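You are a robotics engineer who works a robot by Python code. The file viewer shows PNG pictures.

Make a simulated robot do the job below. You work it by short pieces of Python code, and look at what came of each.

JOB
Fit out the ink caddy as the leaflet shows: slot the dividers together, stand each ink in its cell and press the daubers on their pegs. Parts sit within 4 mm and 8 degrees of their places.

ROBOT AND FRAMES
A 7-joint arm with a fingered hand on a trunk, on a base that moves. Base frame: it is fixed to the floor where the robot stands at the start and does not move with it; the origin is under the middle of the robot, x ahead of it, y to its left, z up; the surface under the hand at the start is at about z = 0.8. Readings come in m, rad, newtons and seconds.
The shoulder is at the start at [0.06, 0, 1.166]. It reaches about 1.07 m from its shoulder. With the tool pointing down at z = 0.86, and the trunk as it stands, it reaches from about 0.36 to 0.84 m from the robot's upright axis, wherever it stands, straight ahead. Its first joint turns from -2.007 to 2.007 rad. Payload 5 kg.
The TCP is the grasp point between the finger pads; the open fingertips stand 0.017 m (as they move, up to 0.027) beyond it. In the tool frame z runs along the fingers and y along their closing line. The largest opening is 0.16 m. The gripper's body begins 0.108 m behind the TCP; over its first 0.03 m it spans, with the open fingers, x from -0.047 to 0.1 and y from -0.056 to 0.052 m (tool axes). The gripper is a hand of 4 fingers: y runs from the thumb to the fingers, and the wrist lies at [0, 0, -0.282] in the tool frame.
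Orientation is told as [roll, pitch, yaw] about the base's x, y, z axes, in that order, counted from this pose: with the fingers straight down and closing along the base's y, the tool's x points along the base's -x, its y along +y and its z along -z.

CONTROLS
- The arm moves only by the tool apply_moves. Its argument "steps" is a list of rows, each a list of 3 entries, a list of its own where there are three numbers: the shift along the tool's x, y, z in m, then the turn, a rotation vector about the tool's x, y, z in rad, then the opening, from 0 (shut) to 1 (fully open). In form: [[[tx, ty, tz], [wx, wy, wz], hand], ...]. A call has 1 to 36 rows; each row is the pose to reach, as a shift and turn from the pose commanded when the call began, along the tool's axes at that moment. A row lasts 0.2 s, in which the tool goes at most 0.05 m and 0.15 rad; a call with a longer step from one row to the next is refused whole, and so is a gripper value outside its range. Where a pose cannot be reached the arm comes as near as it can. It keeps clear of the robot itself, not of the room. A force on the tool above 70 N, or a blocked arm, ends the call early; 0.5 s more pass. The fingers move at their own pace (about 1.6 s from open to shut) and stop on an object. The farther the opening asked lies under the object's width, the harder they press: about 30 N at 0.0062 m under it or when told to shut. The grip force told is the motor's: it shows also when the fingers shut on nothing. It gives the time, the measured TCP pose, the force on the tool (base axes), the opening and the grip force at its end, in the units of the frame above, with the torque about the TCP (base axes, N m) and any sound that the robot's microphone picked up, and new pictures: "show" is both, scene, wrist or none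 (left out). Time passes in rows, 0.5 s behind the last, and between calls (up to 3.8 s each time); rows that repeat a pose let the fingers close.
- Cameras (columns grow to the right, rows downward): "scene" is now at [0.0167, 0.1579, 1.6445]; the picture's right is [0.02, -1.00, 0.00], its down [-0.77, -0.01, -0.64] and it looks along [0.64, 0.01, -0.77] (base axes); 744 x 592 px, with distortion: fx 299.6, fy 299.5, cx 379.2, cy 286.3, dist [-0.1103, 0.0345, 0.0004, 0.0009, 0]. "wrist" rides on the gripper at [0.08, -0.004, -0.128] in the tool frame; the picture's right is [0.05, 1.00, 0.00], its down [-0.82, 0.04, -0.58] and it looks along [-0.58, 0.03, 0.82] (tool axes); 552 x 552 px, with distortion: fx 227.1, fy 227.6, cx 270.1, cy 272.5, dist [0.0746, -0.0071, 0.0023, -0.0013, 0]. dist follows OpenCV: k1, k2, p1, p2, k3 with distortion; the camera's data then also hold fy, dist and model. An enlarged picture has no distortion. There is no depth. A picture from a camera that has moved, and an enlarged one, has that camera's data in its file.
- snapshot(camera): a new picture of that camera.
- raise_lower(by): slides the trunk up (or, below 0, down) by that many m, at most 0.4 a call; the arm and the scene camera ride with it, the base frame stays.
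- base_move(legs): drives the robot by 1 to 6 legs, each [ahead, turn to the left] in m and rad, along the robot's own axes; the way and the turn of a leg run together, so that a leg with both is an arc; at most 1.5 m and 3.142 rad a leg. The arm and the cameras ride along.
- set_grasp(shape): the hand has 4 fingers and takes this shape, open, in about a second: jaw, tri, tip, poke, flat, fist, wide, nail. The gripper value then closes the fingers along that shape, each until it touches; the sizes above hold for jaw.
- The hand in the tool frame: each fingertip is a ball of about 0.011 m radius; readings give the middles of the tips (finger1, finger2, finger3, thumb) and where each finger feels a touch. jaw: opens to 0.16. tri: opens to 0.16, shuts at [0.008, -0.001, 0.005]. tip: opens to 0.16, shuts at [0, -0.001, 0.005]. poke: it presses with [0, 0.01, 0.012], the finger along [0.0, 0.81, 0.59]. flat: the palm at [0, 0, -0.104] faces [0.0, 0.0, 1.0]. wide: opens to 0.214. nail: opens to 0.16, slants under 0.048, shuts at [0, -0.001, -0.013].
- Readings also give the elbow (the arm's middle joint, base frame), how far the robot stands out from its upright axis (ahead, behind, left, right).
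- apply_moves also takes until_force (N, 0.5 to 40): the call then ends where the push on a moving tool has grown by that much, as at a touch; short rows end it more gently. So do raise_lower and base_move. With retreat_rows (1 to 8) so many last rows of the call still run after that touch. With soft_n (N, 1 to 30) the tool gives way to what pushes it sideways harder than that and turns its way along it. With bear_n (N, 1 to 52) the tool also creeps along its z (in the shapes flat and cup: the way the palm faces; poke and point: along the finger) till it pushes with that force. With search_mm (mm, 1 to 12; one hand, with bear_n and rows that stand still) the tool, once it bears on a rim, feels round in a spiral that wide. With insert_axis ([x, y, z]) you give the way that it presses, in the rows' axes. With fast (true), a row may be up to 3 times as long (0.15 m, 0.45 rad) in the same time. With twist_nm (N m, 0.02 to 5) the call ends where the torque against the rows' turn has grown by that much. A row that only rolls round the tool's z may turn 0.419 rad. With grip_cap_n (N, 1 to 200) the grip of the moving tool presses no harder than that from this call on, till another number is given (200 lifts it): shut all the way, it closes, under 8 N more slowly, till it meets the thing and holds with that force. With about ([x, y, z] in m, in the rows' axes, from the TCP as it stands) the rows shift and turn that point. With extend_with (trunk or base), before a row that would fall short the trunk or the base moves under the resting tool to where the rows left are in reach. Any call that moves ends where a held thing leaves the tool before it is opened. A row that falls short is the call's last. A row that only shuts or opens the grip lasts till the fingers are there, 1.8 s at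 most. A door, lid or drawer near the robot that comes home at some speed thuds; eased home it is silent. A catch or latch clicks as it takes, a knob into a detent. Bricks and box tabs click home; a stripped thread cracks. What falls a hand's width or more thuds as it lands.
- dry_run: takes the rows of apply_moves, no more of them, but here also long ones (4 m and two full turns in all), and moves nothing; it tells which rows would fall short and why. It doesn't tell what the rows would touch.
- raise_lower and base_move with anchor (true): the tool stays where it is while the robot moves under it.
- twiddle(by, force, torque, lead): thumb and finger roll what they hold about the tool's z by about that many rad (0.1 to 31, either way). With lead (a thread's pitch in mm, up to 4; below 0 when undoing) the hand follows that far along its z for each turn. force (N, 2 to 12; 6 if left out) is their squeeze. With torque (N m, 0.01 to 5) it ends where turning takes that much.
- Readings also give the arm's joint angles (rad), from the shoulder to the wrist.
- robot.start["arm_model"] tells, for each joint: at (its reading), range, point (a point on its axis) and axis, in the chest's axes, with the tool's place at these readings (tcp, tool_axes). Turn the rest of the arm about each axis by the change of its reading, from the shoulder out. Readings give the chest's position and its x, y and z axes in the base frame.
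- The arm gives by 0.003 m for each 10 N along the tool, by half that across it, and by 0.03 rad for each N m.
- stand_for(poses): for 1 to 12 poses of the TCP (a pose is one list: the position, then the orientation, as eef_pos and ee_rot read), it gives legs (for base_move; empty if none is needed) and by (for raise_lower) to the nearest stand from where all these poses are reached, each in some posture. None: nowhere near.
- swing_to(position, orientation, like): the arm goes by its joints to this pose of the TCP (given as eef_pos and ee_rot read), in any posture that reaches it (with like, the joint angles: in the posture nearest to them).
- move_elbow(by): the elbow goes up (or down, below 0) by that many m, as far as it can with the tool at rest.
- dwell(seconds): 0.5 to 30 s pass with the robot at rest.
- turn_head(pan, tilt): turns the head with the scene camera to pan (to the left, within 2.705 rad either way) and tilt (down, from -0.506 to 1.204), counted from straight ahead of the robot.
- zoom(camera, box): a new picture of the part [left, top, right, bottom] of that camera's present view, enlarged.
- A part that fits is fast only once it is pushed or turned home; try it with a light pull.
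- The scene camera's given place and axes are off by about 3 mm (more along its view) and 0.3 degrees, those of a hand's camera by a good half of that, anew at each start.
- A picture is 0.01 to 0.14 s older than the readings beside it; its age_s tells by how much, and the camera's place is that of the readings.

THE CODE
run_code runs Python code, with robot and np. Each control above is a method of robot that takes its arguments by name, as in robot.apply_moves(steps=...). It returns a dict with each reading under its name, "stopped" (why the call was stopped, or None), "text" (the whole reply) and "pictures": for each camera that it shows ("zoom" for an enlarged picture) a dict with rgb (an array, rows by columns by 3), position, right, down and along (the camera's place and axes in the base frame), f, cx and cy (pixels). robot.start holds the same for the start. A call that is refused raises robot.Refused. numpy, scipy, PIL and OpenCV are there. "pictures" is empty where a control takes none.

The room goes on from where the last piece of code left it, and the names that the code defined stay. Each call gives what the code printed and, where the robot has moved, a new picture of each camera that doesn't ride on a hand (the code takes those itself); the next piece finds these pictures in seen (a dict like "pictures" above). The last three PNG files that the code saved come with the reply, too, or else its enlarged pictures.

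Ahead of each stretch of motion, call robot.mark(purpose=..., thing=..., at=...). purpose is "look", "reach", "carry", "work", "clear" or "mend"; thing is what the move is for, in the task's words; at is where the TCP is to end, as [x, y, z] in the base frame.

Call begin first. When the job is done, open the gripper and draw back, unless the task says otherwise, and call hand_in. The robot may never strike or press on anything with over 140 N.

Request:
begin()

```text
The code runs in /workdir/runs/start0.
time: 0.0
eef_pos: [0.4938, 0.1326, 1.1178]
ee_rot: [-0.001, -0.001, -0.001]
force: [0.6, 0.9, 0.4]
ft_torque: [-0.02, 0.01, -0.01]
width: 0.1601
finger_force: 0.0
shape: jaw
fingertips: [[0.0295, 0.0902, 0.0081], [0.0006, 0.0902, 0.008], [-0.0302, 0.0897, 0.0069], [0.0001, -0.0917, 0.0045]]
joint angles: [-0.473, 0.12, -0.188, 1.927, -0.335, 1.29, -1.656]
elbow: [0.1402, 0.0332, 1.546]
trunk travel left (down, up): [-0.775, 0.215]
robot x, y, heading: [0.0053, 0.0002, 0.003]
stands out: [0.547, 0.302, 0.345, 0.345]
chest position: [0.0002, -0.001, 1.1658]
chest axes: [[1.0, 0.0, 0.0], [0.0, 1.0, -0.0001], [0.0, 0.0001, 1.0]]
head pan, tilt: [0.016, 0.878]
at 0 s; pictures: scene
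```

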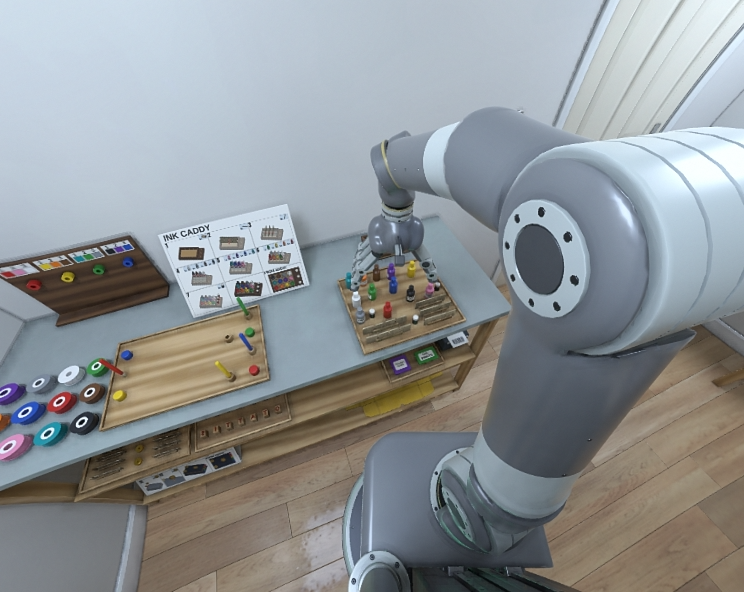

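```python
print(robot.start.keys())
print({k:v for k,v in robot.start.items() if k not in ('pictures',)})
import PIL.Image as I
def sv(p,n): I.fromarray(p['rgb']).save(n)
r=robot.zoom(camera='scene',box=[150,195,320,325]); sv(r['pictures']['zoom'],'a.png')
print({k:v for k,v in r['pictures']['zoom'].items() if k!='rgb'}, r['pictures']['zoom']['rgb'].shape)
r=robot.zoom(camera='scene',box=[325,240,480,365]); sv(r['pictures']['zoom'],'b.png')
r=robot.zoom(camera='scene',box=[90,285,290,440]); sv(r['pictures']['zoom'],'c.png')
```

```text
dict_keys(['stopped', 'text', 'time', 'eef_pos', 'ee_rot', 'force', 'ft_torque', 'width', 'finger_force', 'shape', 'fingertips', 'joint angles', 'elbow', 'trunk travel left (down, up)', 'robot x, y, heading', 'stands out', 'chest position', 'chest axes', 'head pan, tilt', 'pictures', 'arm_model'])
{'stopped': None, 'text': 'time: 0.0\neef_pos: [0.4938, 0.1326, 1.1178]\nee_rot: [-0.001, -0.001, -0.001]\nforce: [0.6, 0.9, 0.4]\nft_torque: [-0.02, 0.01, -0.01]\nwidth: 0.1601\nfinger_force: 0.0\nshape: jaw\nfingertips: [[0.0295, 0.0902, 0.0081], [0.0006, 0.0902, 0.008], [-0.0302, 0.0897, 0.0069], [0.0001, -0.0917, 0.0045]]\njoint angles: [-0.473, 0.12, -0.188, 1.927, -0.335, 1.29, -1.656]\nelbow: [0.1402, 0.0332, 1.546]\ntrunk travel left (down, up): [-0.775, 0.215]\nrobot x, y, heading: [0.0053, 0.0002, 0.003]\nstands out: [0.547, 0.302, 0.345, 0.345]\nchest position: [0.0002, -0.001, 1.1658]\nchest axes: [[1.0, 0.0, 0.0], [0.0, 1.0, -0.0001], [0.0, 0.0001, 1.0]]\nhead pan, tilt: [0.016, 0.878]', 'time': 0.0, 'eef_pos': [0.4938, 0.1326, 1.1178], 'ee_rot': [-0.001, -0.001, -0.001], 'force': [0.6, 0.9, 0.4], 'ft_torque': [-0.02, 0.01, -0.01], 'width': 0.1601, 'finger_force': 0.0, 'shape': 'jaw', 'fingertips': [[0.0295, 0.0902, 0.0081], [0.0006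, 0.0902, 0.008], [-0.0302, 0.0897, 0.0069], [0.0001, -0.0917, 0.0045]], 'joint angles': [-0.473, 0.12, -0.188, 1.927, -0.335, 1.29, -1.656], 'elbow': [0.1402, 0.0332, 1.546], 'trunk travel left (down, up)': [-0.775, 0.215], 'robot x, y, heading': [0.0053, 0.0002, 0.003], 'stands out': [0.547, 0.302, 0.345, 0.345], 'chest position': [0.0002, -0.001, 1.1658], 'chest axes': [[1.0, 0.0, 0.0], [0.0, 1.0, -0.0001], [0.0, 0.0001, 1.0]], 'head pan, tilt': [0.016, 0.878], 'arm_model': {'at': [-0.47298, 0.12078, -0.1885, 1.92772, -0.33475, 1.29032, -1.65649], 'range': [[-1.95477, 1.95477], [-0.31416, 2.70526], [-2.56563, 2.56563], [0.03491, 2.56563], [-2.86234, 2.86234], [-2.86234, 2.86234], [-3.00197, 3.00197]], 'point': [[0.06, -0.0001, -0.0999], [0.06, -0.0001, 0.0001], [0.0724, 0.0062, 0.1153], [0.1391, 0.0321, 0.3795], [0.264, 0.0682, 0.357], [0.4928, 0.1326, 0.2347], [0.4928, 0.1326, 0.1647]], 'axis': [[0.0, 0.0001, -1.0], [-0.4556, 0.8902, 0.0001], [0.1072, 0.0548, 0.9927], [-0.2819, 0.9592, -0.0225], [0.8559, 0.2408, -0.4576], [0.0742, 0.8628, -0.5001], [0.0001, 0.0, -1.0]], 'slides': [False, False, False, False, False, False, False], 'tcp': [0.4928, 0.1326, -0.047], 'tool_axes': [[-1.0, 0.0001, -0.0001], [0.0001, 1.0, 0.0], [0.0001, 0.0, -1.0]]}}
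{'position': array([0.0167, 0.1579, 1.6445]), 'right': array([ 1.590e-02, -9.999e-01,  1.000e-04]), 'down': array([-0.7693, -0.0123, -0.6387]), 'along': array([ 0.6386,  0.0101, -0.7694]), 'f': 1196.2, 'cx': 981.5, 'cy': 408.4, 'age_s': 0.037} (590, 744, 3)
at 0 s; pictures: a.png, b.png, c.png
```

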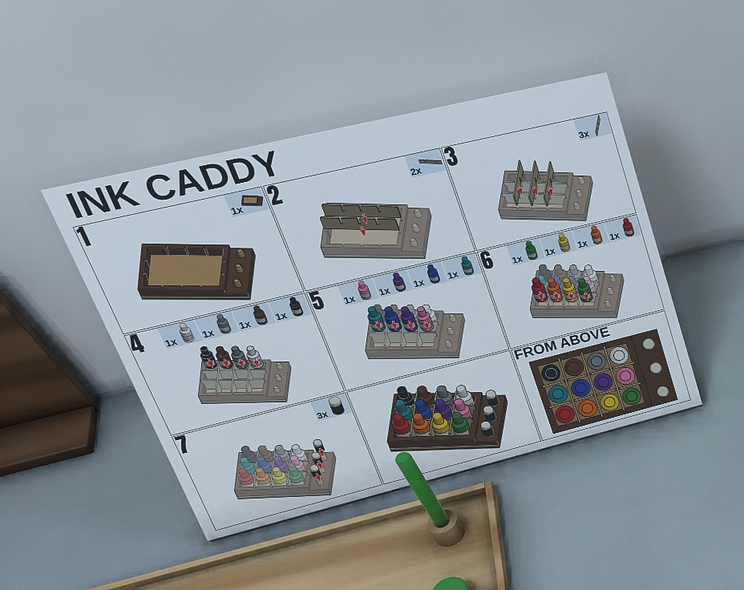

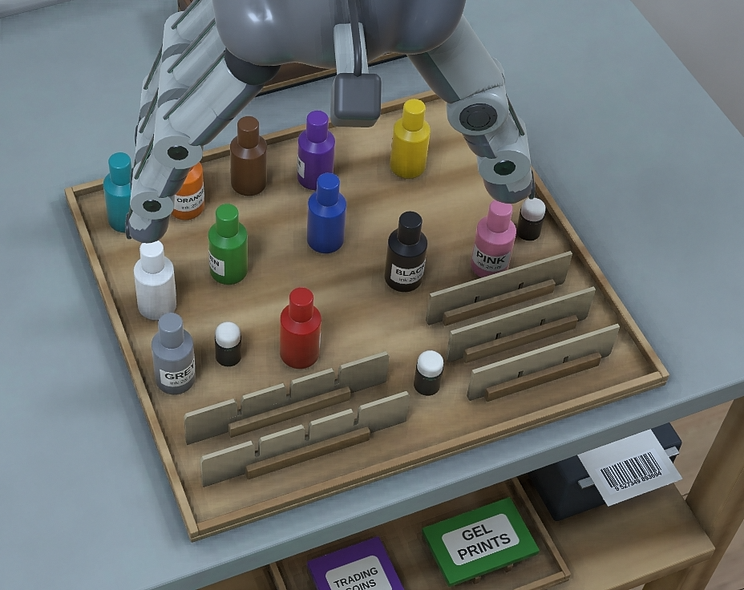

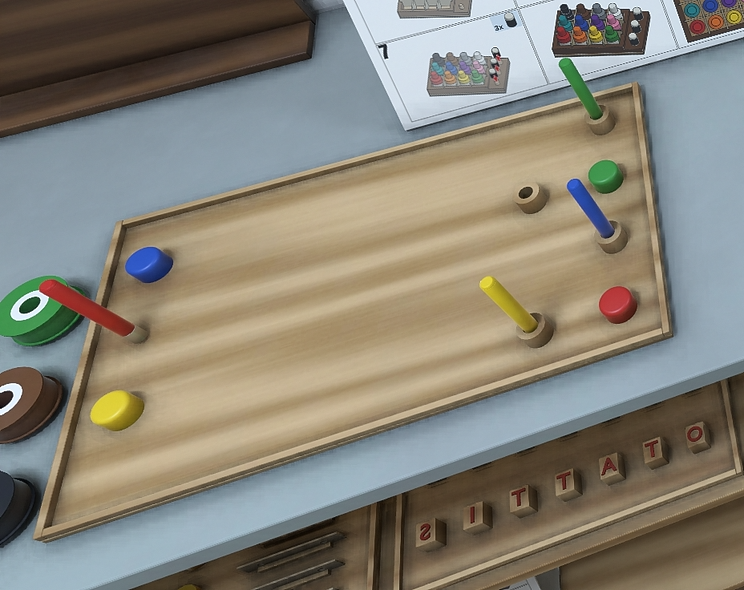

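```python
r=robot.zoom(camera='scene',box=[160,215,250,287]); sv(r['pictures']['zoom'],'a.png')
r=robot.zoom(camera='scene',box=[230,215,320,300]); sv(r['pictures']['zoom'],'b.png')
r=robot.snapshot(camera='wrist'); sv(r['pictures']['wrist'],'c.png')
print({k:v for k,v in r['pictures']['wrist'].items() if k!='rgb'})
print({k:v for k,v in robot.start['pictures']['scene'].items() if k!='rgb'})
```

```text
{'position': array([0.412 , 0.1283, 1.2475]), 'right': array([-0.0503,  0.9988, -0.0016]), 'down': array([0.8161, 0.042 , 0.5765]), 'along': array([ 0.5758,  0.0277, -0.8172]), 'f': 227.1, 'cx': 270.1, 'cy': 272.5, 'fy': 227.6, 'dist': array([ 0.0746, -0.0071,  0.0023, -0.0013,  0.    ]), 'model': 'radial', 'age_s': 0.043}
{'position': array([0.0167, 0.1579, 1.6445]), 'right': array([ 1.590e-02, -9.999e-01,  1.000e-04]), 'down': array([-0.7693, -0.0123, -0.6387]), 'along': array([ 0.6386,  0.0101, -0.7694]), 'f': 299.6, 'cx': 379.2, 'cy': 286.3, 'fy': 299.5, 'dist': array([-0.1103,  0.0345,  0.0004,  0.0009,  0.    ]), 'model': 'radial', 'age_s': 0.037}
at 0 s; pictures: a.png, b.png, c.png
```

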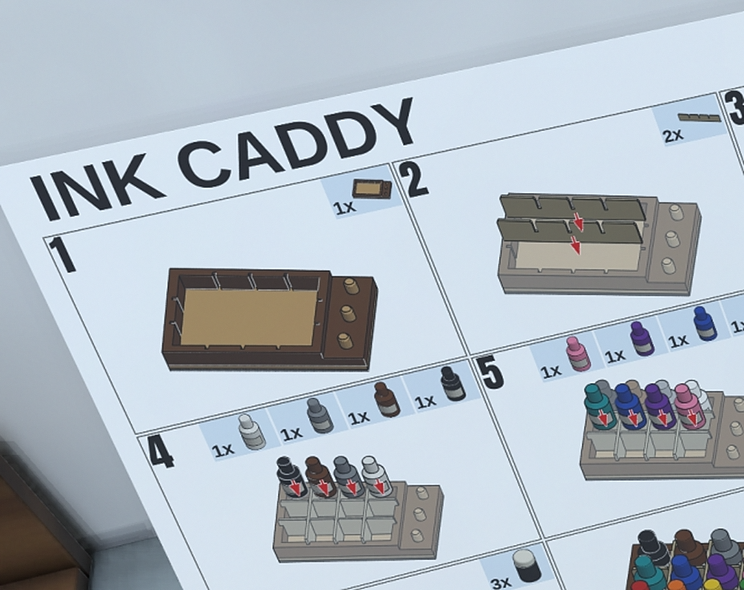

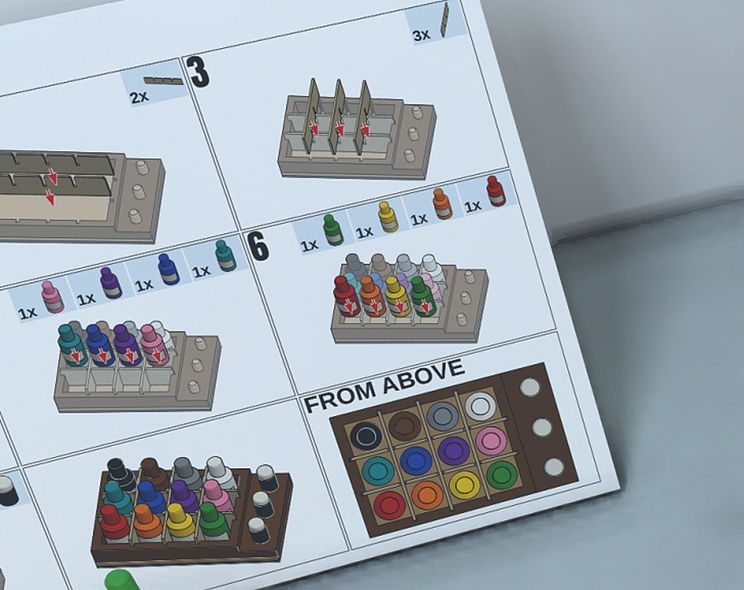

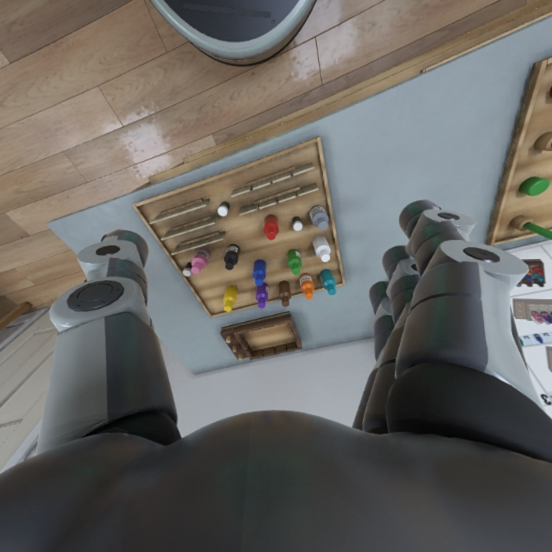

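```python
Z={}
def zoom(cam,box,name,save=True):
    r=robot.zoom(camera=cam,box=box); p=r['pictures']['zoom']; Z[name]=p
    if save: sv(p,name+'.png')
    return p
zoom('wrist',[210,290,314,380],'w0_caddy')
zoom('wrist',[125,125,355,325],'w0_tray')
zoom('scene',[262,255,312,302],'s0_above')
for k in Z: print(k,{a:b for a,b in Z[k].items() if a!='rgb'},Z[k]['rgb'].shape)
```

```text
w0_caddy {'position': array([0.412 , 0.1283, 1.2475]), 'right': array([-0.0503,  0.9988, -0.0016]), 'down': array([0.8161, 0.042 , 0.5765]), 'along': array([ 0.5758,  0.0277, -0.8172]), 'f': 1210.9, 'cx': 318.3, 'cy': -50.9, 'age_s': 0.043} (552, 552, 3)
w0_tray {'position': array([0.412 , 0.1283, 1.2475]), 'right': array([-0.0503,  0.9988, -0.0016]), 'down': array([0.8161, 0.042 , 0.5765]), 'along': array([ 0.5758,  0.0277, -0.8172]), 'f': 558.0, 'cx': 345.4, 'cy': 388.4, 'age_s': 0.043} (552, 552, 3)
s0_above {'position': array([0.0167, 0.1579, 1.6445]), 'right': array([ 1.590e-02, -9.999e-01,  1.000e-04]), 'down': array([-0.7693, -0.0123, -0.6387]), 'along': array([ 0.6386,  0.0101, -0.7694]), 'f': 3691.5, 'cx': 1524.5, 'cy': 392.9, 'age_s': 0.037} (590, 744, 3)
at 0 s; pictures: w0_caddy.png, w0_tray.png, s0_above.png
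```

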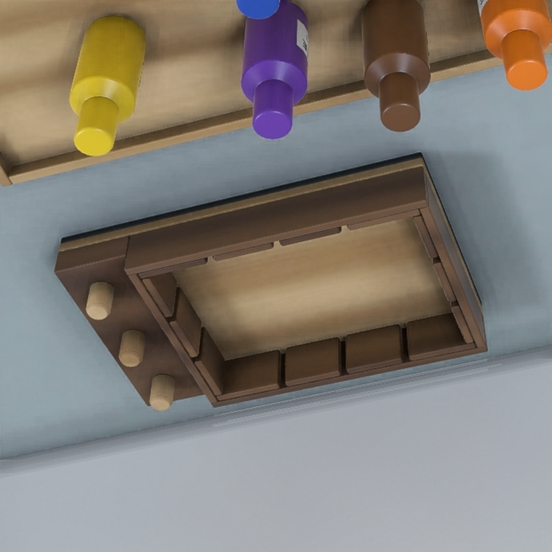

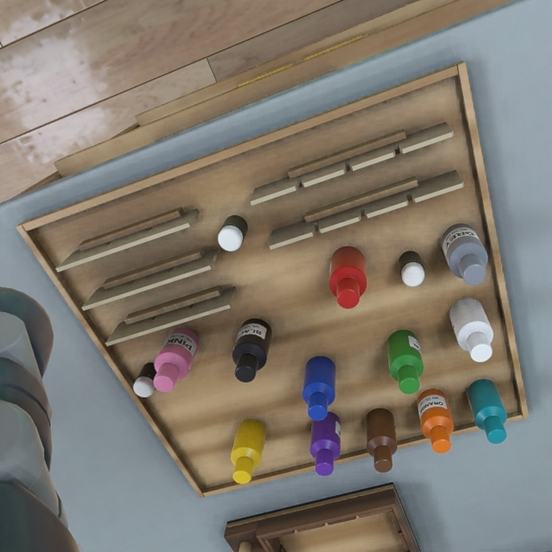

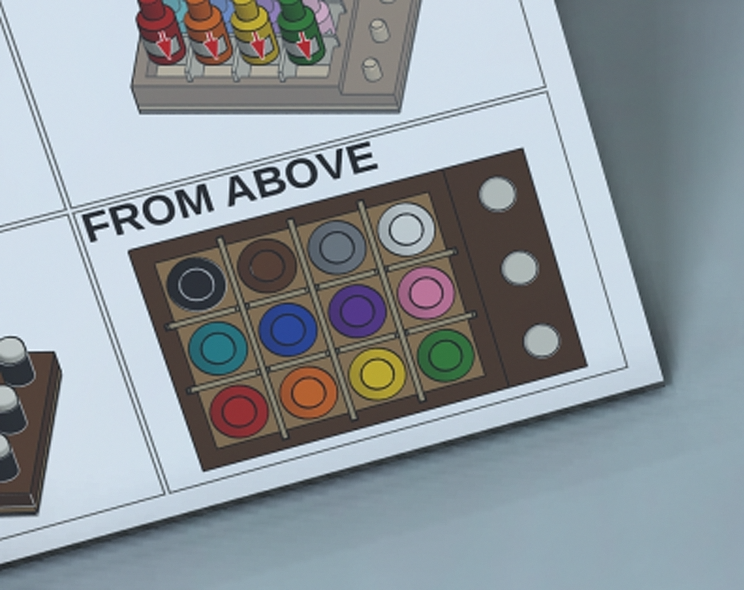

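```python
import cv2
from scipy.spatial.transform import Rotation as Rot
np.set_printoptions(precision=4,suppress=True,linewidth=160)
def ray(p,u,v):
    if 'dist' in p and p.get('dist') is not None:
        K=np.array([[p['f'],0,p['cx']],[0,p.get('fy',p['f']),p['cy']],[0,0,1.]])
        q=cv2.undistortPointsIter(np.array([[[u,v]]],float),K,np.array(p['dist'],float),None,None,(3,100,1e-9))[0,0]
    else: q=((u-p['cx'])/p['f'],(v-p['cy'])/p['f'])
    d=np.array(p['along'])+q[0]*np.array(p['right'])+q[1]*np.array(p['down'])
    return np.array(p['position'],float),d/np.linalg.norm(d)
def onz(p,u,v,z):
    o,d=ray(p,u,v); return o+d*(z-o[2])/d[2]
def proj(p,X):
    X=np.atleast_2d(X)-p['position']
    M=np.array([p['right'],p['down'],p['along']]).T
    c=np.linalg.solve(M,X.T).T
    x=c[:,0]/c[:,2]; y=c[:,1]/c[:,2]
    if p.get('dist') is not None:
        k1,k2,p1,p2,k3=p['dist']; r2=x*x+y*y; g=1+k1*r2+k2*r2*r2+k3*r2**3
        x,y=x*g+2*p1*x*y+p2*(r2+2*x*x), y*g+p1*(r2+2*y*y)+2*p2*x*y
    return np.c_[p['f']*x+p['cx'],p.get('fy',p['f'])*y+p['cy']]
def tri(*obs):
    A=np.zeros((3,3));b=np.zeros(3);R=[]
    for p,u,v in obs:
        o,d=ray(p,u,v); P=np.eye(3)-np.outer(d,d); A+=P;b+=P@o;R.append((P,o))
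    X=np.linalg.solve(A,b)
    return X,[round(float(np.linalg.norm(P@(X-o)))*1000,1) for P,o in R]
zoom('scene',[345,295,425,358],'s0_long')
zoom('scene',[400,275,475,335],'s0_short')
zoom('wrist',[222,150,327,235],'w0_long')
w=Z['w0_caddy']
for n,uv in dict(a=(424,166),b=(487,351),c=(214,406),d=(125,269)).items(): print(n,onz(w,*uv,0.84))
w=Z['w0_tray']
for n,uv in dict(a=(464,62),b=(528,418),c=(201,497),d=(17,227)).items(): print(n,onz(w,*uv,0.81))
```

```text
a [0.8215 0.1982 0.84  ]
b [0.9585 0.246  0.84  ]
c [1.0156 0.0994 0.84  ]
d [0.9021 0.0543 0.84  ]
a [0.4452 0.2099 0.81  ]
b [0.7469 0.3266 0.81  ]
c [ 0.8762 -0.0099  0.81  ]
d [ 0.5764 -0.1264  0.81  ]
at 0 s; pictures: s0_long.png, s0_short.png, w0_long.png
```

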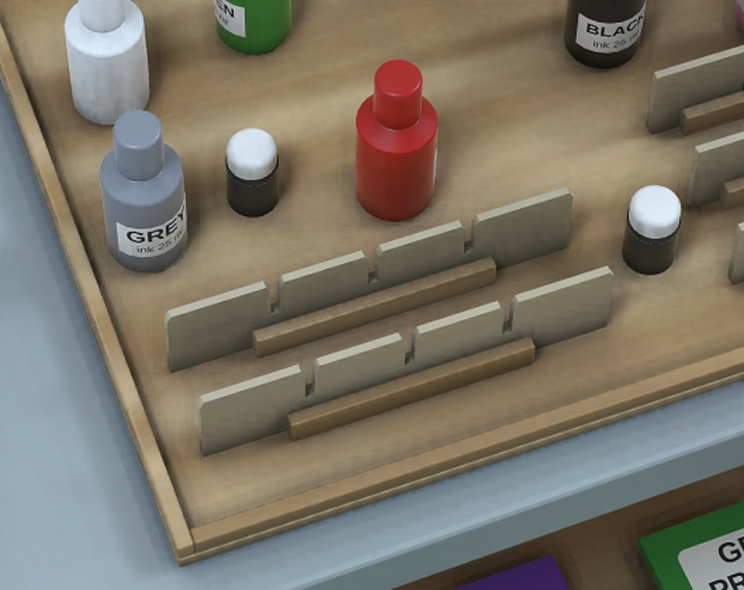

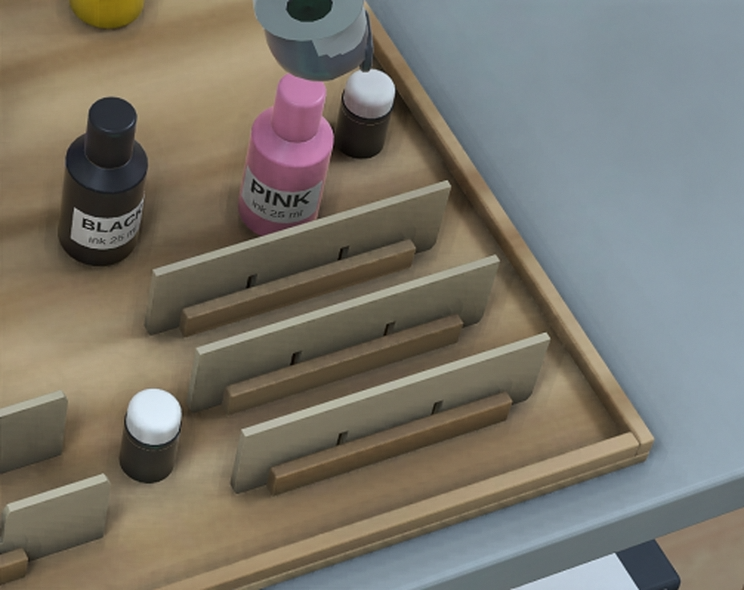

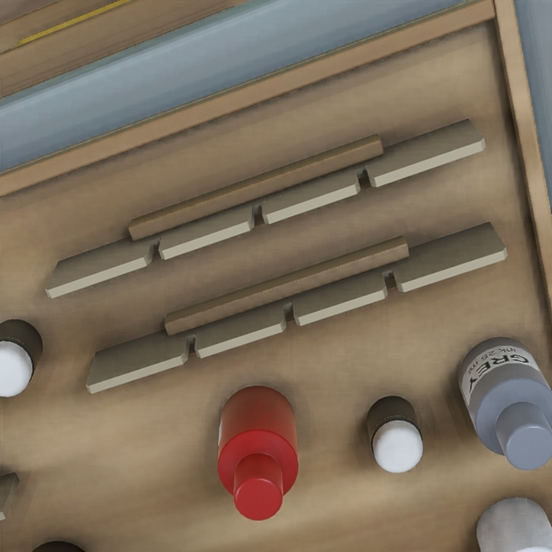

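```python
s=Z['s0_long'];w=Z['w0_long']
for n,a,b in [('red',(398,77),(258,498)),('grey',(138,128),(528,447)),('d1',(252,146),(397,453)),
 ('L1 l',(202,398),(483,145)),('L1 r',(610,269),(50,294)),('L2 l',(169,314),(505,253)),('L2 r',(567,190),(90,389)),
 ('L1 l bottom',(203,455),(469,119)),('L2 l bottom',(171,371),(491,223)),('rail1 l top near',(290,425),(381,140))]:
    print(n,*tri((s,*a),(w,*b)))
zoom('scene',[340,252,410,312],'s0_b1')
zoom('scene',[385,252,455,312],'s0_b2')
zoom('wrist',[240,225,345,315],'w0_b1')
```

```text
red [0.6079 0.139  0.8455] [0.5, 0.5]
grey [0.5773 0.2308 0.8564] [1.6, 1.6]
d1 [0.6027 0.1926 0.8096] [1.4, 1.4]
L1 l [0.4874 0.2054 0.8261] [1.1, 1.1]
L1 r [0.5456 0.0629 0.818 ] [0.6, 0.6]
L2 l [0.521  0.2184 0.8249] [1.4, 1.4]
L2 r [0.5816 0.0759 0.8139] [0.9, 0.9]
L1 l bottom [0.4859 0.206  0.7895] [1.0, 1.0]
L2 l bottom [0.5202 0.2193 0.788 ] [1.5, 1.5]
rail1 l top near [0.4928 0.1756 0.7986] [0.5, 0.5]
at 0 s; pictures: s0_b1.png, s0_b2.png, w0_b1.png
```

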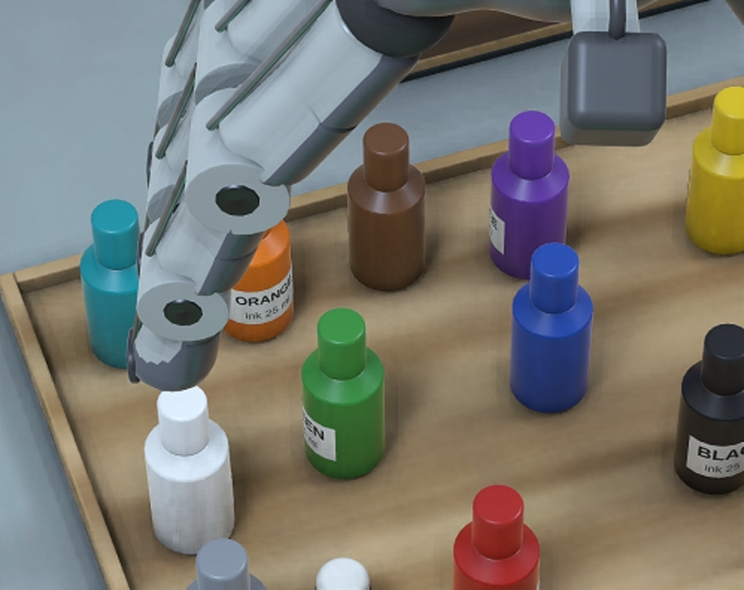

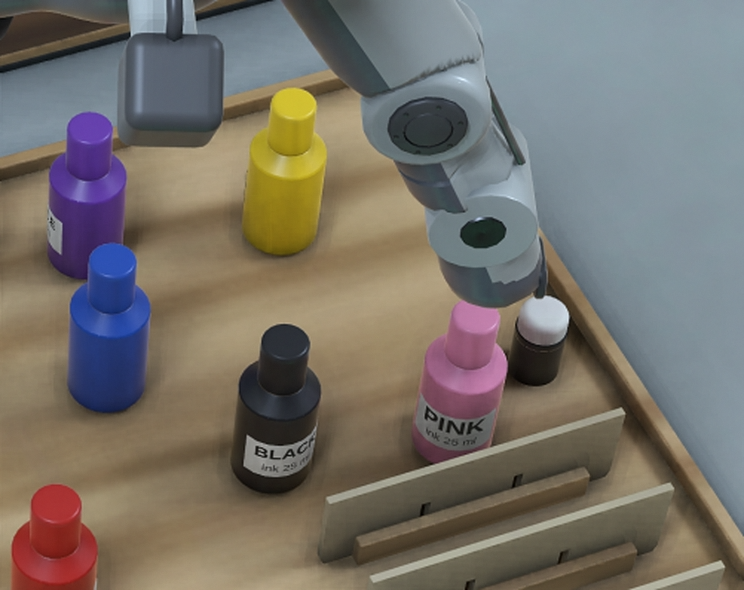

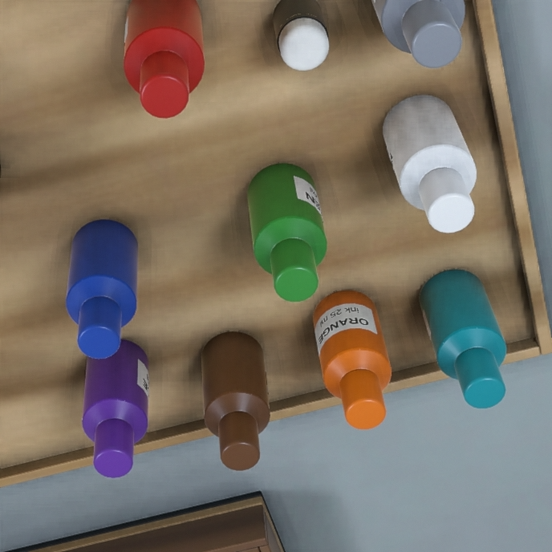

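```python
zoom('scene',[330,290,560,480],'s0_under')
zoom('wrist',[120,0,552,240],'w0_under')
zoom('scene',[0,340,380,592],'s0_left')
th=0.371
poses=[[0.52,0.135,0.83,0,0,th],[0.575,-0.05,0.83,0,0,th],[0.99,0.20,0.87,0,0,th],[1.03,0.06,0.86,0,0,th],[0.99,0.20,0.97,0,0,th]]
print(robot.stand_for(poses=poses))
```

```text
{'stopped': None, 'text': 'legs: None\nby: None', 'legs': None, 'by': None, 'pictures': {}}
at 0 s; pictures: scene, s0_under.png, w0_under.png, s0_left.png
```

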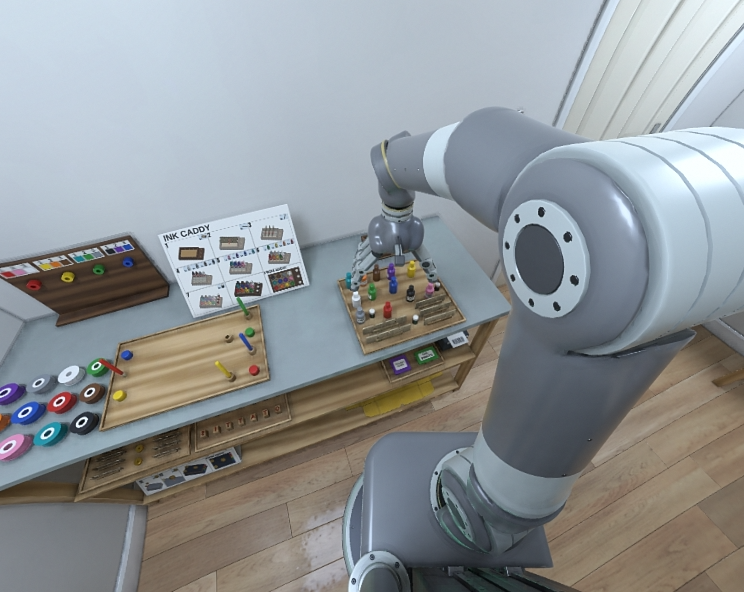

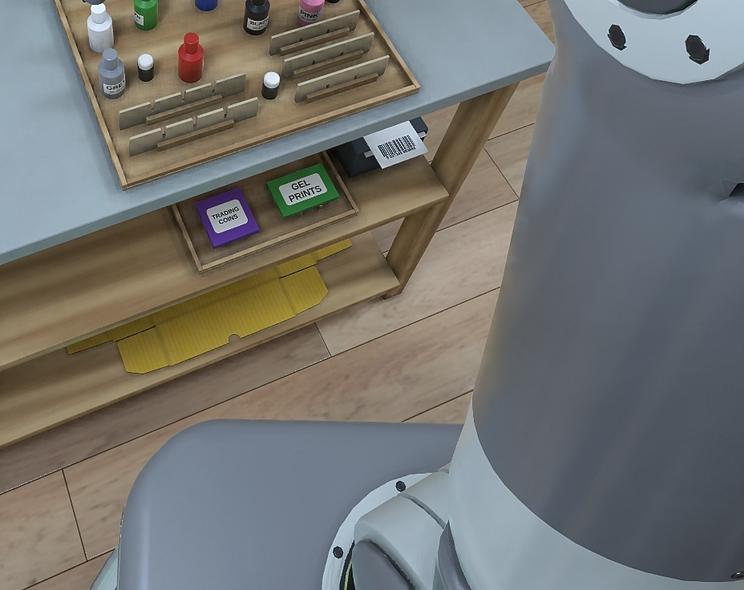

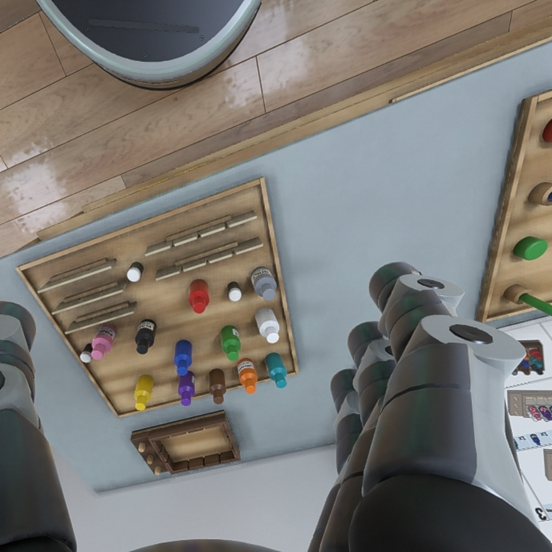

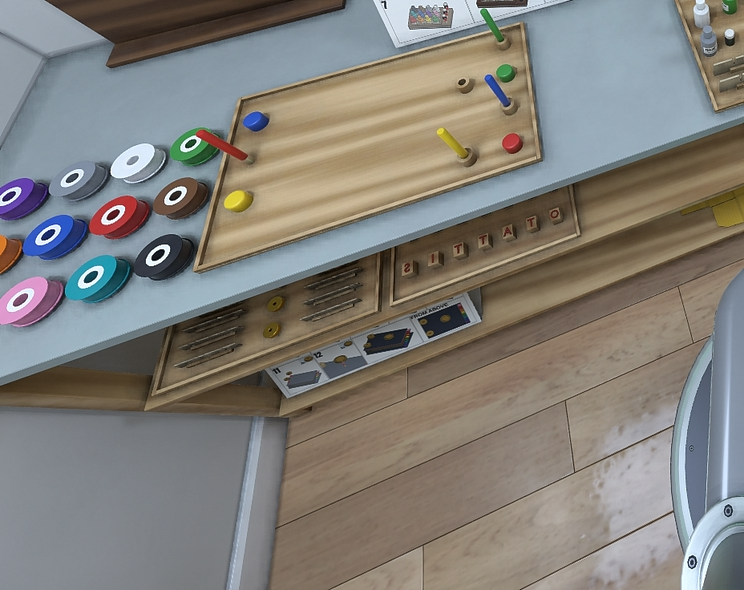

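```python
th=0.371
def nt(X): return np.array([np.cos(th)*X[0]+np.sin(th)*X[1], -np.sin(th)*X[0]+np.cos(th)*X[1], X[2]])
s=Z['s0_under'];w=Z['w0_under']
for n,a,b in [('tray FL',(122,186),(265,178)),('tray FR',(420,88),(17,267))]:
    X,e=tri((s,*a),(w,*b)); print(n,X,nt(X),e)
print('leg foot',nt(onz(s,398,296,0)), nt(onz(s,385,299,0)))
print('table corner',nt(onz(s,551,68,0.79)),nt(onz(s,0,262,0.79)))
for z in (0.05,0.1,0.15,0.2): print('low shelf',z,nt(onz(s,398,285,z)),nt(onz(s,0,440,z)), nt(onz(w,200,142,z)),nt(onz(w,500,28,z)))
for z in (0.4,0.45,0.5): print('mid shelf',z,nt(onz(s,447,195,z)),nt(onz(s,0,365,z)))
for z in (0.0,0.1,0.2,0.3): print('base',z,onz(w,160,90,z),onz(w,160,82,z),onz(w,260,5,z),onz(w,38,5,z))
w=Z['w0_caddy']
for z in (0.79,0.80):
  for n,uv in dict(a=(421,152),b=(61,239)).items(): print(n,z,nt(onz(w,*uv,z)))
for z in (0.82,0.83,0.84):
  for n,uv in dict(a=(424,166),b=(487,351),c=(214,406),d=(125,269)).items(): print(n,z,nt(onz(w,*uv,z)))
```

```text
tray FL [0.447  0.2137 0.7948] [0.494  0.0371 0.7948] [1.5, 1.5]
tray FR [ 0.5784 -0.1308  0.7951] [ 0.4916 -0.3316  0.7951] [2.1, 2.1]
leg foot [ 0.4849 -0.4837  0.    ] [ 0.4885 -0.4576  0.    ]
table corner [ 0.4634 -0.4937  0.79  ] [0.4583 0.1786 0.79  ]
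low shelf 0.05 [ 0.4905 -0.4752  0.05  ] [0.4915 0.2824 0.05  ] [ 0.4378 -0.0262  0.05  ] [0.4533 0.8223 0.05  ]
low shelf 0.1 [ 0.4774 -0.4558  0.1   ] [0.4784 0.2779 0.1   ] [ 0.4375 -0.0263  0.1   ] [0.4523 0.7868 0.1   ]
low shelf 0.15 [ 0.4643 -0.4365  0.15  ] [0.4652 0.2735 0.15  ] [ 0.4372 -0.0265  0.15  ] [0.4514 0.7512 0.15  ]
low shelf 0.2 [ 0.4512 -0.4172  0.2   ] [0.4521 0.2691 0.2   ] [ 0.4369 -0.0266  0.2   ] [0.4504 0.7156 0.2   ]
mid shelf 0.4 [ 0.4971 -0.484   0.4   ] [0.4913 0.2296 0.4   ]
mid shelf 0.45 [ 0.4801 -0.4588  0.45  ] [0.4745 0.2261 0.45  ]
mid shelf 0.5 [ 0.463  -0.4337  0.5   ] [0.4576 0.2225 0.5   ]
base 0.0 [0.2933 0.0048 0.    ] [0.2748 0.0052 0.    ] [0.1024 0.2818 0.    ] [ 0.1328 -0.3255  0.    ]
base 0.1 [0.3028 0.0147 0.1   ] [0.2858 0.0151 0.1   ] [0.1272 0.2695 0.1   ] [ 0.1552 -0.2892  0.1   ]
base 0.2 [0.3123 0.0246 0.2   ] [0.2968 0.0249 0.2   ] [0.1521 0.2572 0.2   ] [ 0.1775 -0.2528  0.2   ]
base 0.3 [0.3218 0.0345 0.3   ] [0.3078 0.0348 0.3   ] [0.1769 0.2449 0.3   ] [ 0.1999 -0.2164  0.3   ]
a 0.79 [ 0.877  -0.1221  0.79  ]
b 0.79 [ 0.8789 -0.3304  0.79  ]
a 0.8 [ 0.8672 -0.1201  0.8   ]
b 0.8 [ 0.8691 -0.3239  0.8   ]
a 0.82 [ 0.8574 -0.1173  0.82  ]
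b 0.82 [ 1.0096 -0.1226  0.82  ]
c 0.82 [ 1.0097 -0.2876  0.82  ]
d 0.82 [ 0.8816 -0.2885  0.82  ]
a 0.83 [ 0.8474 -0.1152  0.83  ]
b 0.83 [ 0.996  -0.1204  0.83  ]
c 0.83 [ 0.9961 -0.2816  0.83  ]
d 0.83 [ 0.871  -0.2825  0.83  ]
a 0.84 [ 0.8375 -0.1132  0.84  ]
b 0.84 [ 0.9825 -0.1183  0.84  ]
c 0.84 [ 0.9826 -0.2755  0.84  ]
d 0.84 [ 0.8605 -0.2764  0.84  ]
at 0 s; pictures: none, as the robot has not moved
```

```python
zoom('wrist',[190,20,330,160],'w0_edge')
zoom('scene',[330,330,490,460],'s0_edge')
zoom('wrist',[160,175,265,280],'w0_short')
```

```text
at 0 s; pictures: w0_edge.png, s0_edge.png, w0_short.png
```

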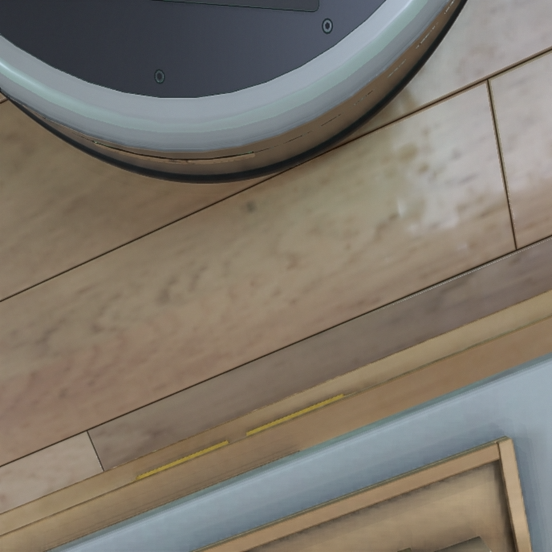

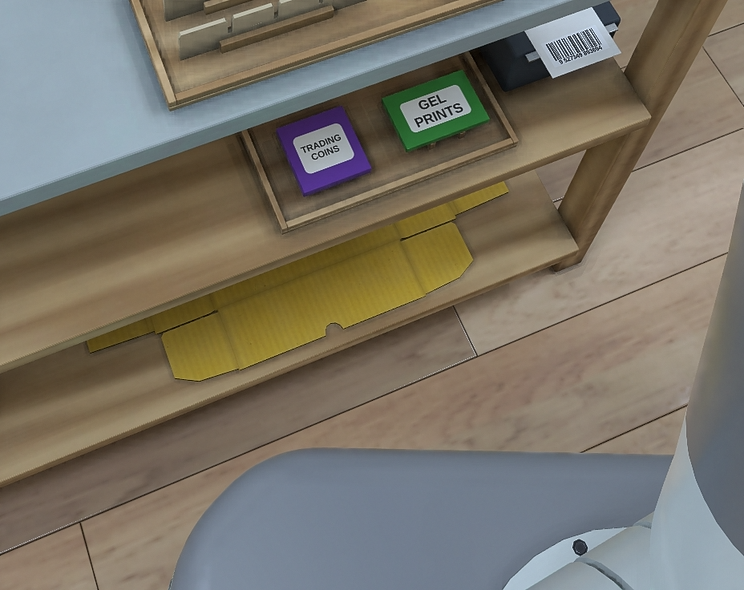

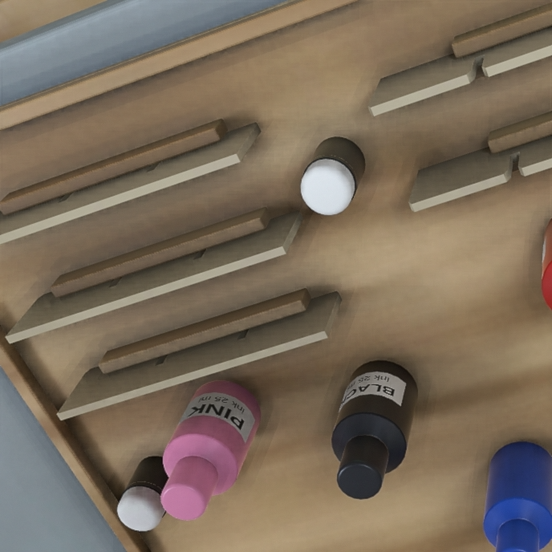

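```python
w=Z['w0_edge']; s=Z['s0_edge']
print('low shelf edge',[nt(onz(w,*uv,0.12)) for uv in [(110,469),(300,388),(540,294)]])
print('mid shelf edge',[nt(onz(w,*uv,0.47)) for uv in [(10,535),(540,321)]])
print('table edge',[nt(onz(w,*uv,0.78)) for uv in [(70,546),(540,361)]])
print('yellow corner',tri((w,343,397),(s,178,379)))
print('base',[onz(w,*uv,0.03) for uv in [(210,182),(50,134),(360,125),(462,10)]])
def B(n,t,z): return np.array([np.cos(th)*n-np.sin(th)*t, np.sin(th)*n+np.cos(th)*t, z])
for P in ([B(0.975,-0.2,0.83)],[B(0.99,-0.2,0.87)],[B(0.53,-0.06,0.83),B(0.975,-0.2,0.83)],[B(0.53,-0.06,0.83),B(0.52,-0.26,0.83),B(0.975,-0.2,0.83)]):
    print(robot.stand_for(poses=[list(map(float,p))+[0,0,th] for p in P])['text'])
```

```text
low shelf edge [array([ 0.4787, -0.282 ,  0.12  ]), array([ 0.4735, -0.0621,  0.12  ]), array([0.4742, 0.1887, 0.12  ])]
mid shelf edge [array([ 0.4803, -0.2973,  0.47  ]), array([0.4755, 0.1182, 0.47  ])]
table edge [array([ 0.4735, -0.1662,  0.78  ]), array([0.4713, 0.0567, 0.78  ])]
yellow corner (array([0.4705, 0.1961, 0.046 ]), [35.2, 35.2])
base [array([0.297 , 0.0145, 0.03  ]), array([ 0.2688, -0.143 ,  0.03  ]), array([0.2468, 0.1627, 0.03  ]), array([0.1628, 0.2516, 0.03  ])]
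legs: None
by: None
legs: None
by: None
legs: None
by: None
legs: None
by: None
at 0 s; pictures: scene
```

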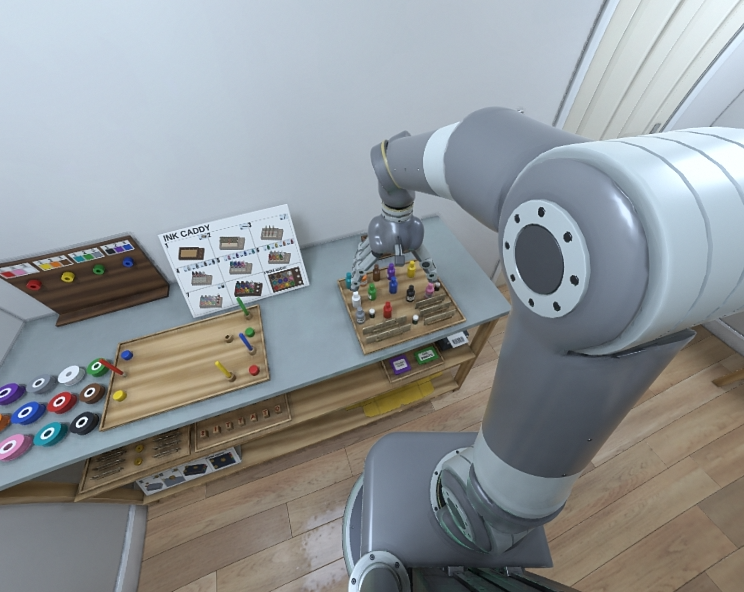

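```python
for n in (0.8,0.84,0.86,0.88,0.9,0.92,0.94,0.96):
    r=robot.stand_for(poses=[list(map(float,B(n,-0.2,0.83)))+[0,0,th]]); print(n,r['legs'],r['by'])
for pit in (-0.2,-0.35,0.35):
    r=robot.stand_for(poses=[list(map(float,B(0.98,-0.2,0.85)))+[0,pit,th]]); print(pit,r['legs'],r['by'])
am=robot.start['arm_model']
def fk(q,full=False):
    R=np.eye(3);t=np.zeros(3);pts=[]
    for i in range(7):
        a=np.array(am['axis'][i]);a/=np.linalg.norm(a);p=np.array(am['point'][i])
        pts.append(R@p+t)
        Ri=Rot.from_rotvec(a*(q[i]-am['at'][i])).as_matrix()
        t=R@(p-Ri@p)+t; R=R@Ri
    out=(R@np.array(am['tcp'])+t, R@np.array(am['tool_axes']).T)
    return out+(np.array(pts),) if full else out
print(fk([0,0,0,0,0,0,0],True))
```

```text
0.8 [[0.15, 0.0]] 0.0
0.84 [[0.0, -0.588], [0.2704, 0.0], [0.0, 0.588]] 0.0
0.86 [[0.0, -0.588], [0.2704, 0.0], [0.0, 0.588]] 0.0
0.88 [[0.0, -0.588], [0.2704, 0.0], [0.0, 0.588]] 0.0
0.9 [[0.0, -0.588], [0.2704, 0.0], [0.0, 0.588]] 0.0
0.92 [[0.0, -0.588], [0.2704, 0.0], [0.0, 0.588]] 0.0
0.94 [[0.0, -0.588], [0.2704, 0.0], [0.0, 0.588]] 0.0
0.96 None None
-0.2 [[0.0, -0.588], [0.2704, 0.0], [0.0, 0.588]] 0.0
-0.35 [[0.0, -0.588], [0.2704, 0.0], [0.0, 0.588]] 0.0
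0.35 None None
(array([ 0.0599, -0.0002,  1.0619]), array([[-0.0001, -1.    , -0.0001],
       [ 1.    , -0.0001, -0.0001],
       [ 0.0001, -0.0001,  1.    ]]), array([[ 0.06  , -0.0001, -0.0999],
       [ 0.06  , -0.0001,  0.0001],
       [ 0.0599, -0.0001,  0.1161],
       [ 0.0995, -0.0001,  0.387 ],
       [ 0.0599, -0.0002,  0.5129],
       [ 0.0599, -0.0002,  0.7802],
       [ 0.0599, -0.0002,  0.8502]]))
at 0 s; pictures: scene
```

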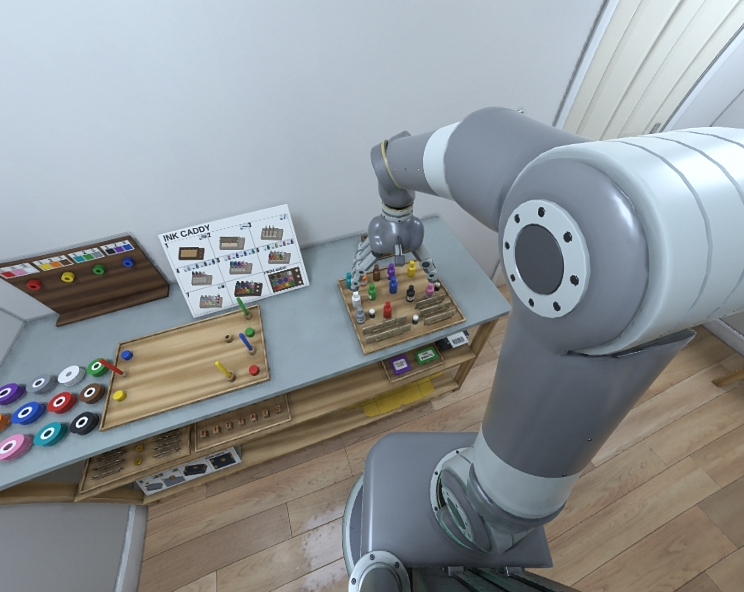

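```python
S0=robot.start['pictures']['scene']
print(proj(S0,[[0,0.345,0.1],[0,0.30,0.1],[0,0.30,0.25],[0.2,0.22,0.2]]))
zoom('scene',[290,460,450,592],'s0_base')
zoom('scene',[218,268,278,312],'s0_fin')
zoom('wrist',[215,300,307,370],'w0_caddy2')
```

```text
[[334.7555 523.757 ]
 [345.4321 524.1371]
 [341.7679 524.5226]
 [365.4158 469.2551]]
at 0 s; pictures: s0_base.png, s0_fin.png, w0_caddy2.png
```

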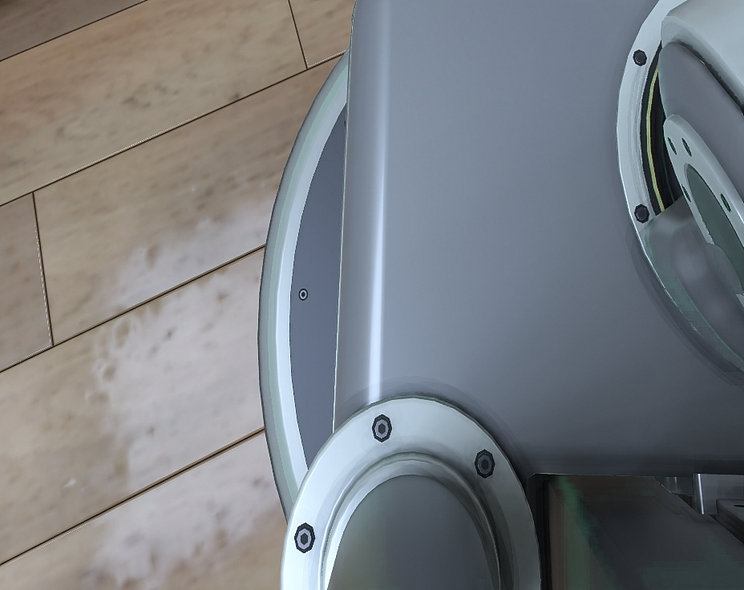

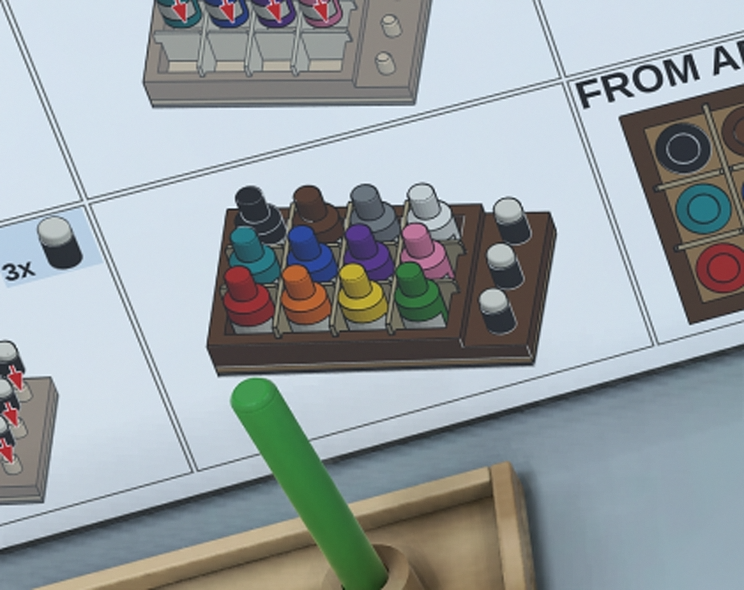

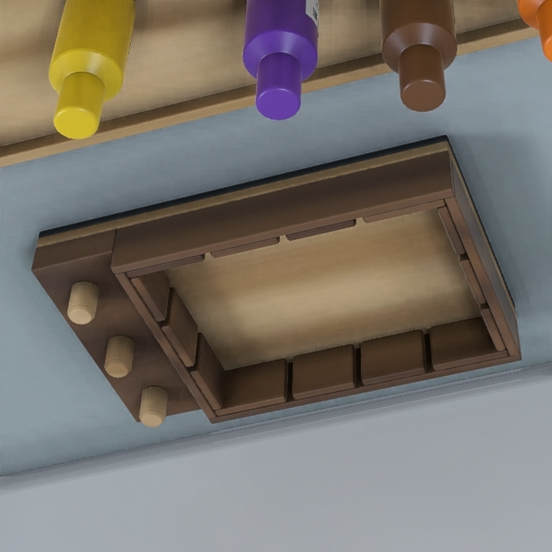

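```python
tgt=B(0.153,-0.16,0)[:2]; x0=np.array([0.003,0.0]); d=tgt-x0
a=float(np.arctan2(d[1],d[0])); L=float(np.linalg.norm(d)); print(tgt,a,L)
robot.mark(purpose='reach',thing='long divider',at=[float(v) for v in B(0.645,-0.03,1.118)])
r=robot.base_move(legs=[[0,a-0.002],[L,0],[0,th-a]])
print(r['text']); last=r
print(nt(np.r_[r['robot x, y, heading'][:2],0]), nt(r['chest position']), nt(r['eef_pos']))
```

```text
[ 0.2006 -0.0936] -0.44256214535796173 0.21866506399598798
time: 5.1
eef_pos: [0.6077, 0.211, 1.1182]
ee_rot: [0.0, 0.001, 0.37]
force: [-0.3, 0.2, -0.8]
ft_torque: [0.04, -0.01, 0.03]
width: 0.1601
finger_force: 0.0
shape: jaw
fingertips: [[0.0303, 0.0899, 0.0061], [0.0008, 0.0899, 0.0067], [-0.0301, 0.0899, 0.0057], [0.0001, -0.0917, 0.0045]]
joint angles: [-0.471, 0.12, -0.187, 1.93, -0.335, 1.288, -1.656]
elbow: [0.3152, -0.012, 1.5458]
trunk travel left (down, up): [-0.775, 0.215]
robot x, y, heading: [0.197, -0.0898, 0.367]
stands out: [0.547, 0.302, 0.345, 0.345]
chest position: [0.1956, -0.0907, 1.1656]
chest axes: [[0.9324, 0.3613, -0.0001], [-0.3613, 0.9324, 0.0002], [0.0002, -0.0001, 1.0]]
head pan, tilt: [0.016, 0.878]
[ 0.151  -0.1551  0.    ] [ 0.1494 -0.1554  1.1656] [ 0.6429 -0.0237  1.1182]
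at 5 s; pictures: scene
```

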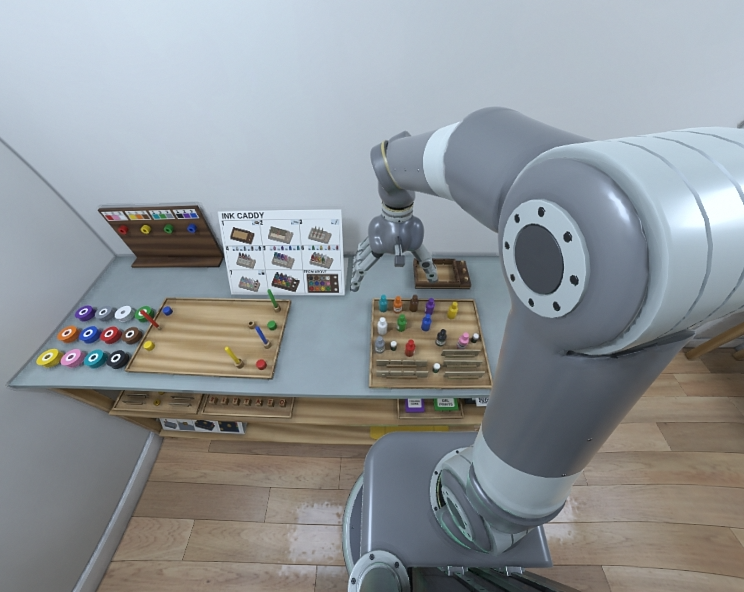

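```python
r=robot.snapshot(camera='wrist'); W1=r['pictures']['wrist']; sv(W1,'w1.png')
print(proj(W1,[B(0.95,-0.22,0.8),B(0.53,-0.06,0.82),B(0.53,-0.26,0.82),B(0.78,0,0.85),B(0.78,-0.3,0.85)]))
zoom('scene',[408,245,478,301],'s1_caddy')
zoom('scene',[365,290,500,395],'s1_tray')
```

```text
[[187.4452 292.2862]
 [248.7273  74.9671]
 [ 96.1019  58.7981]
 [279.2233 246.965 ]
 [121.0084 239.3793]]
at 5 s; pictures: w1.png, s1_caddy.png, s1_tray.png
```

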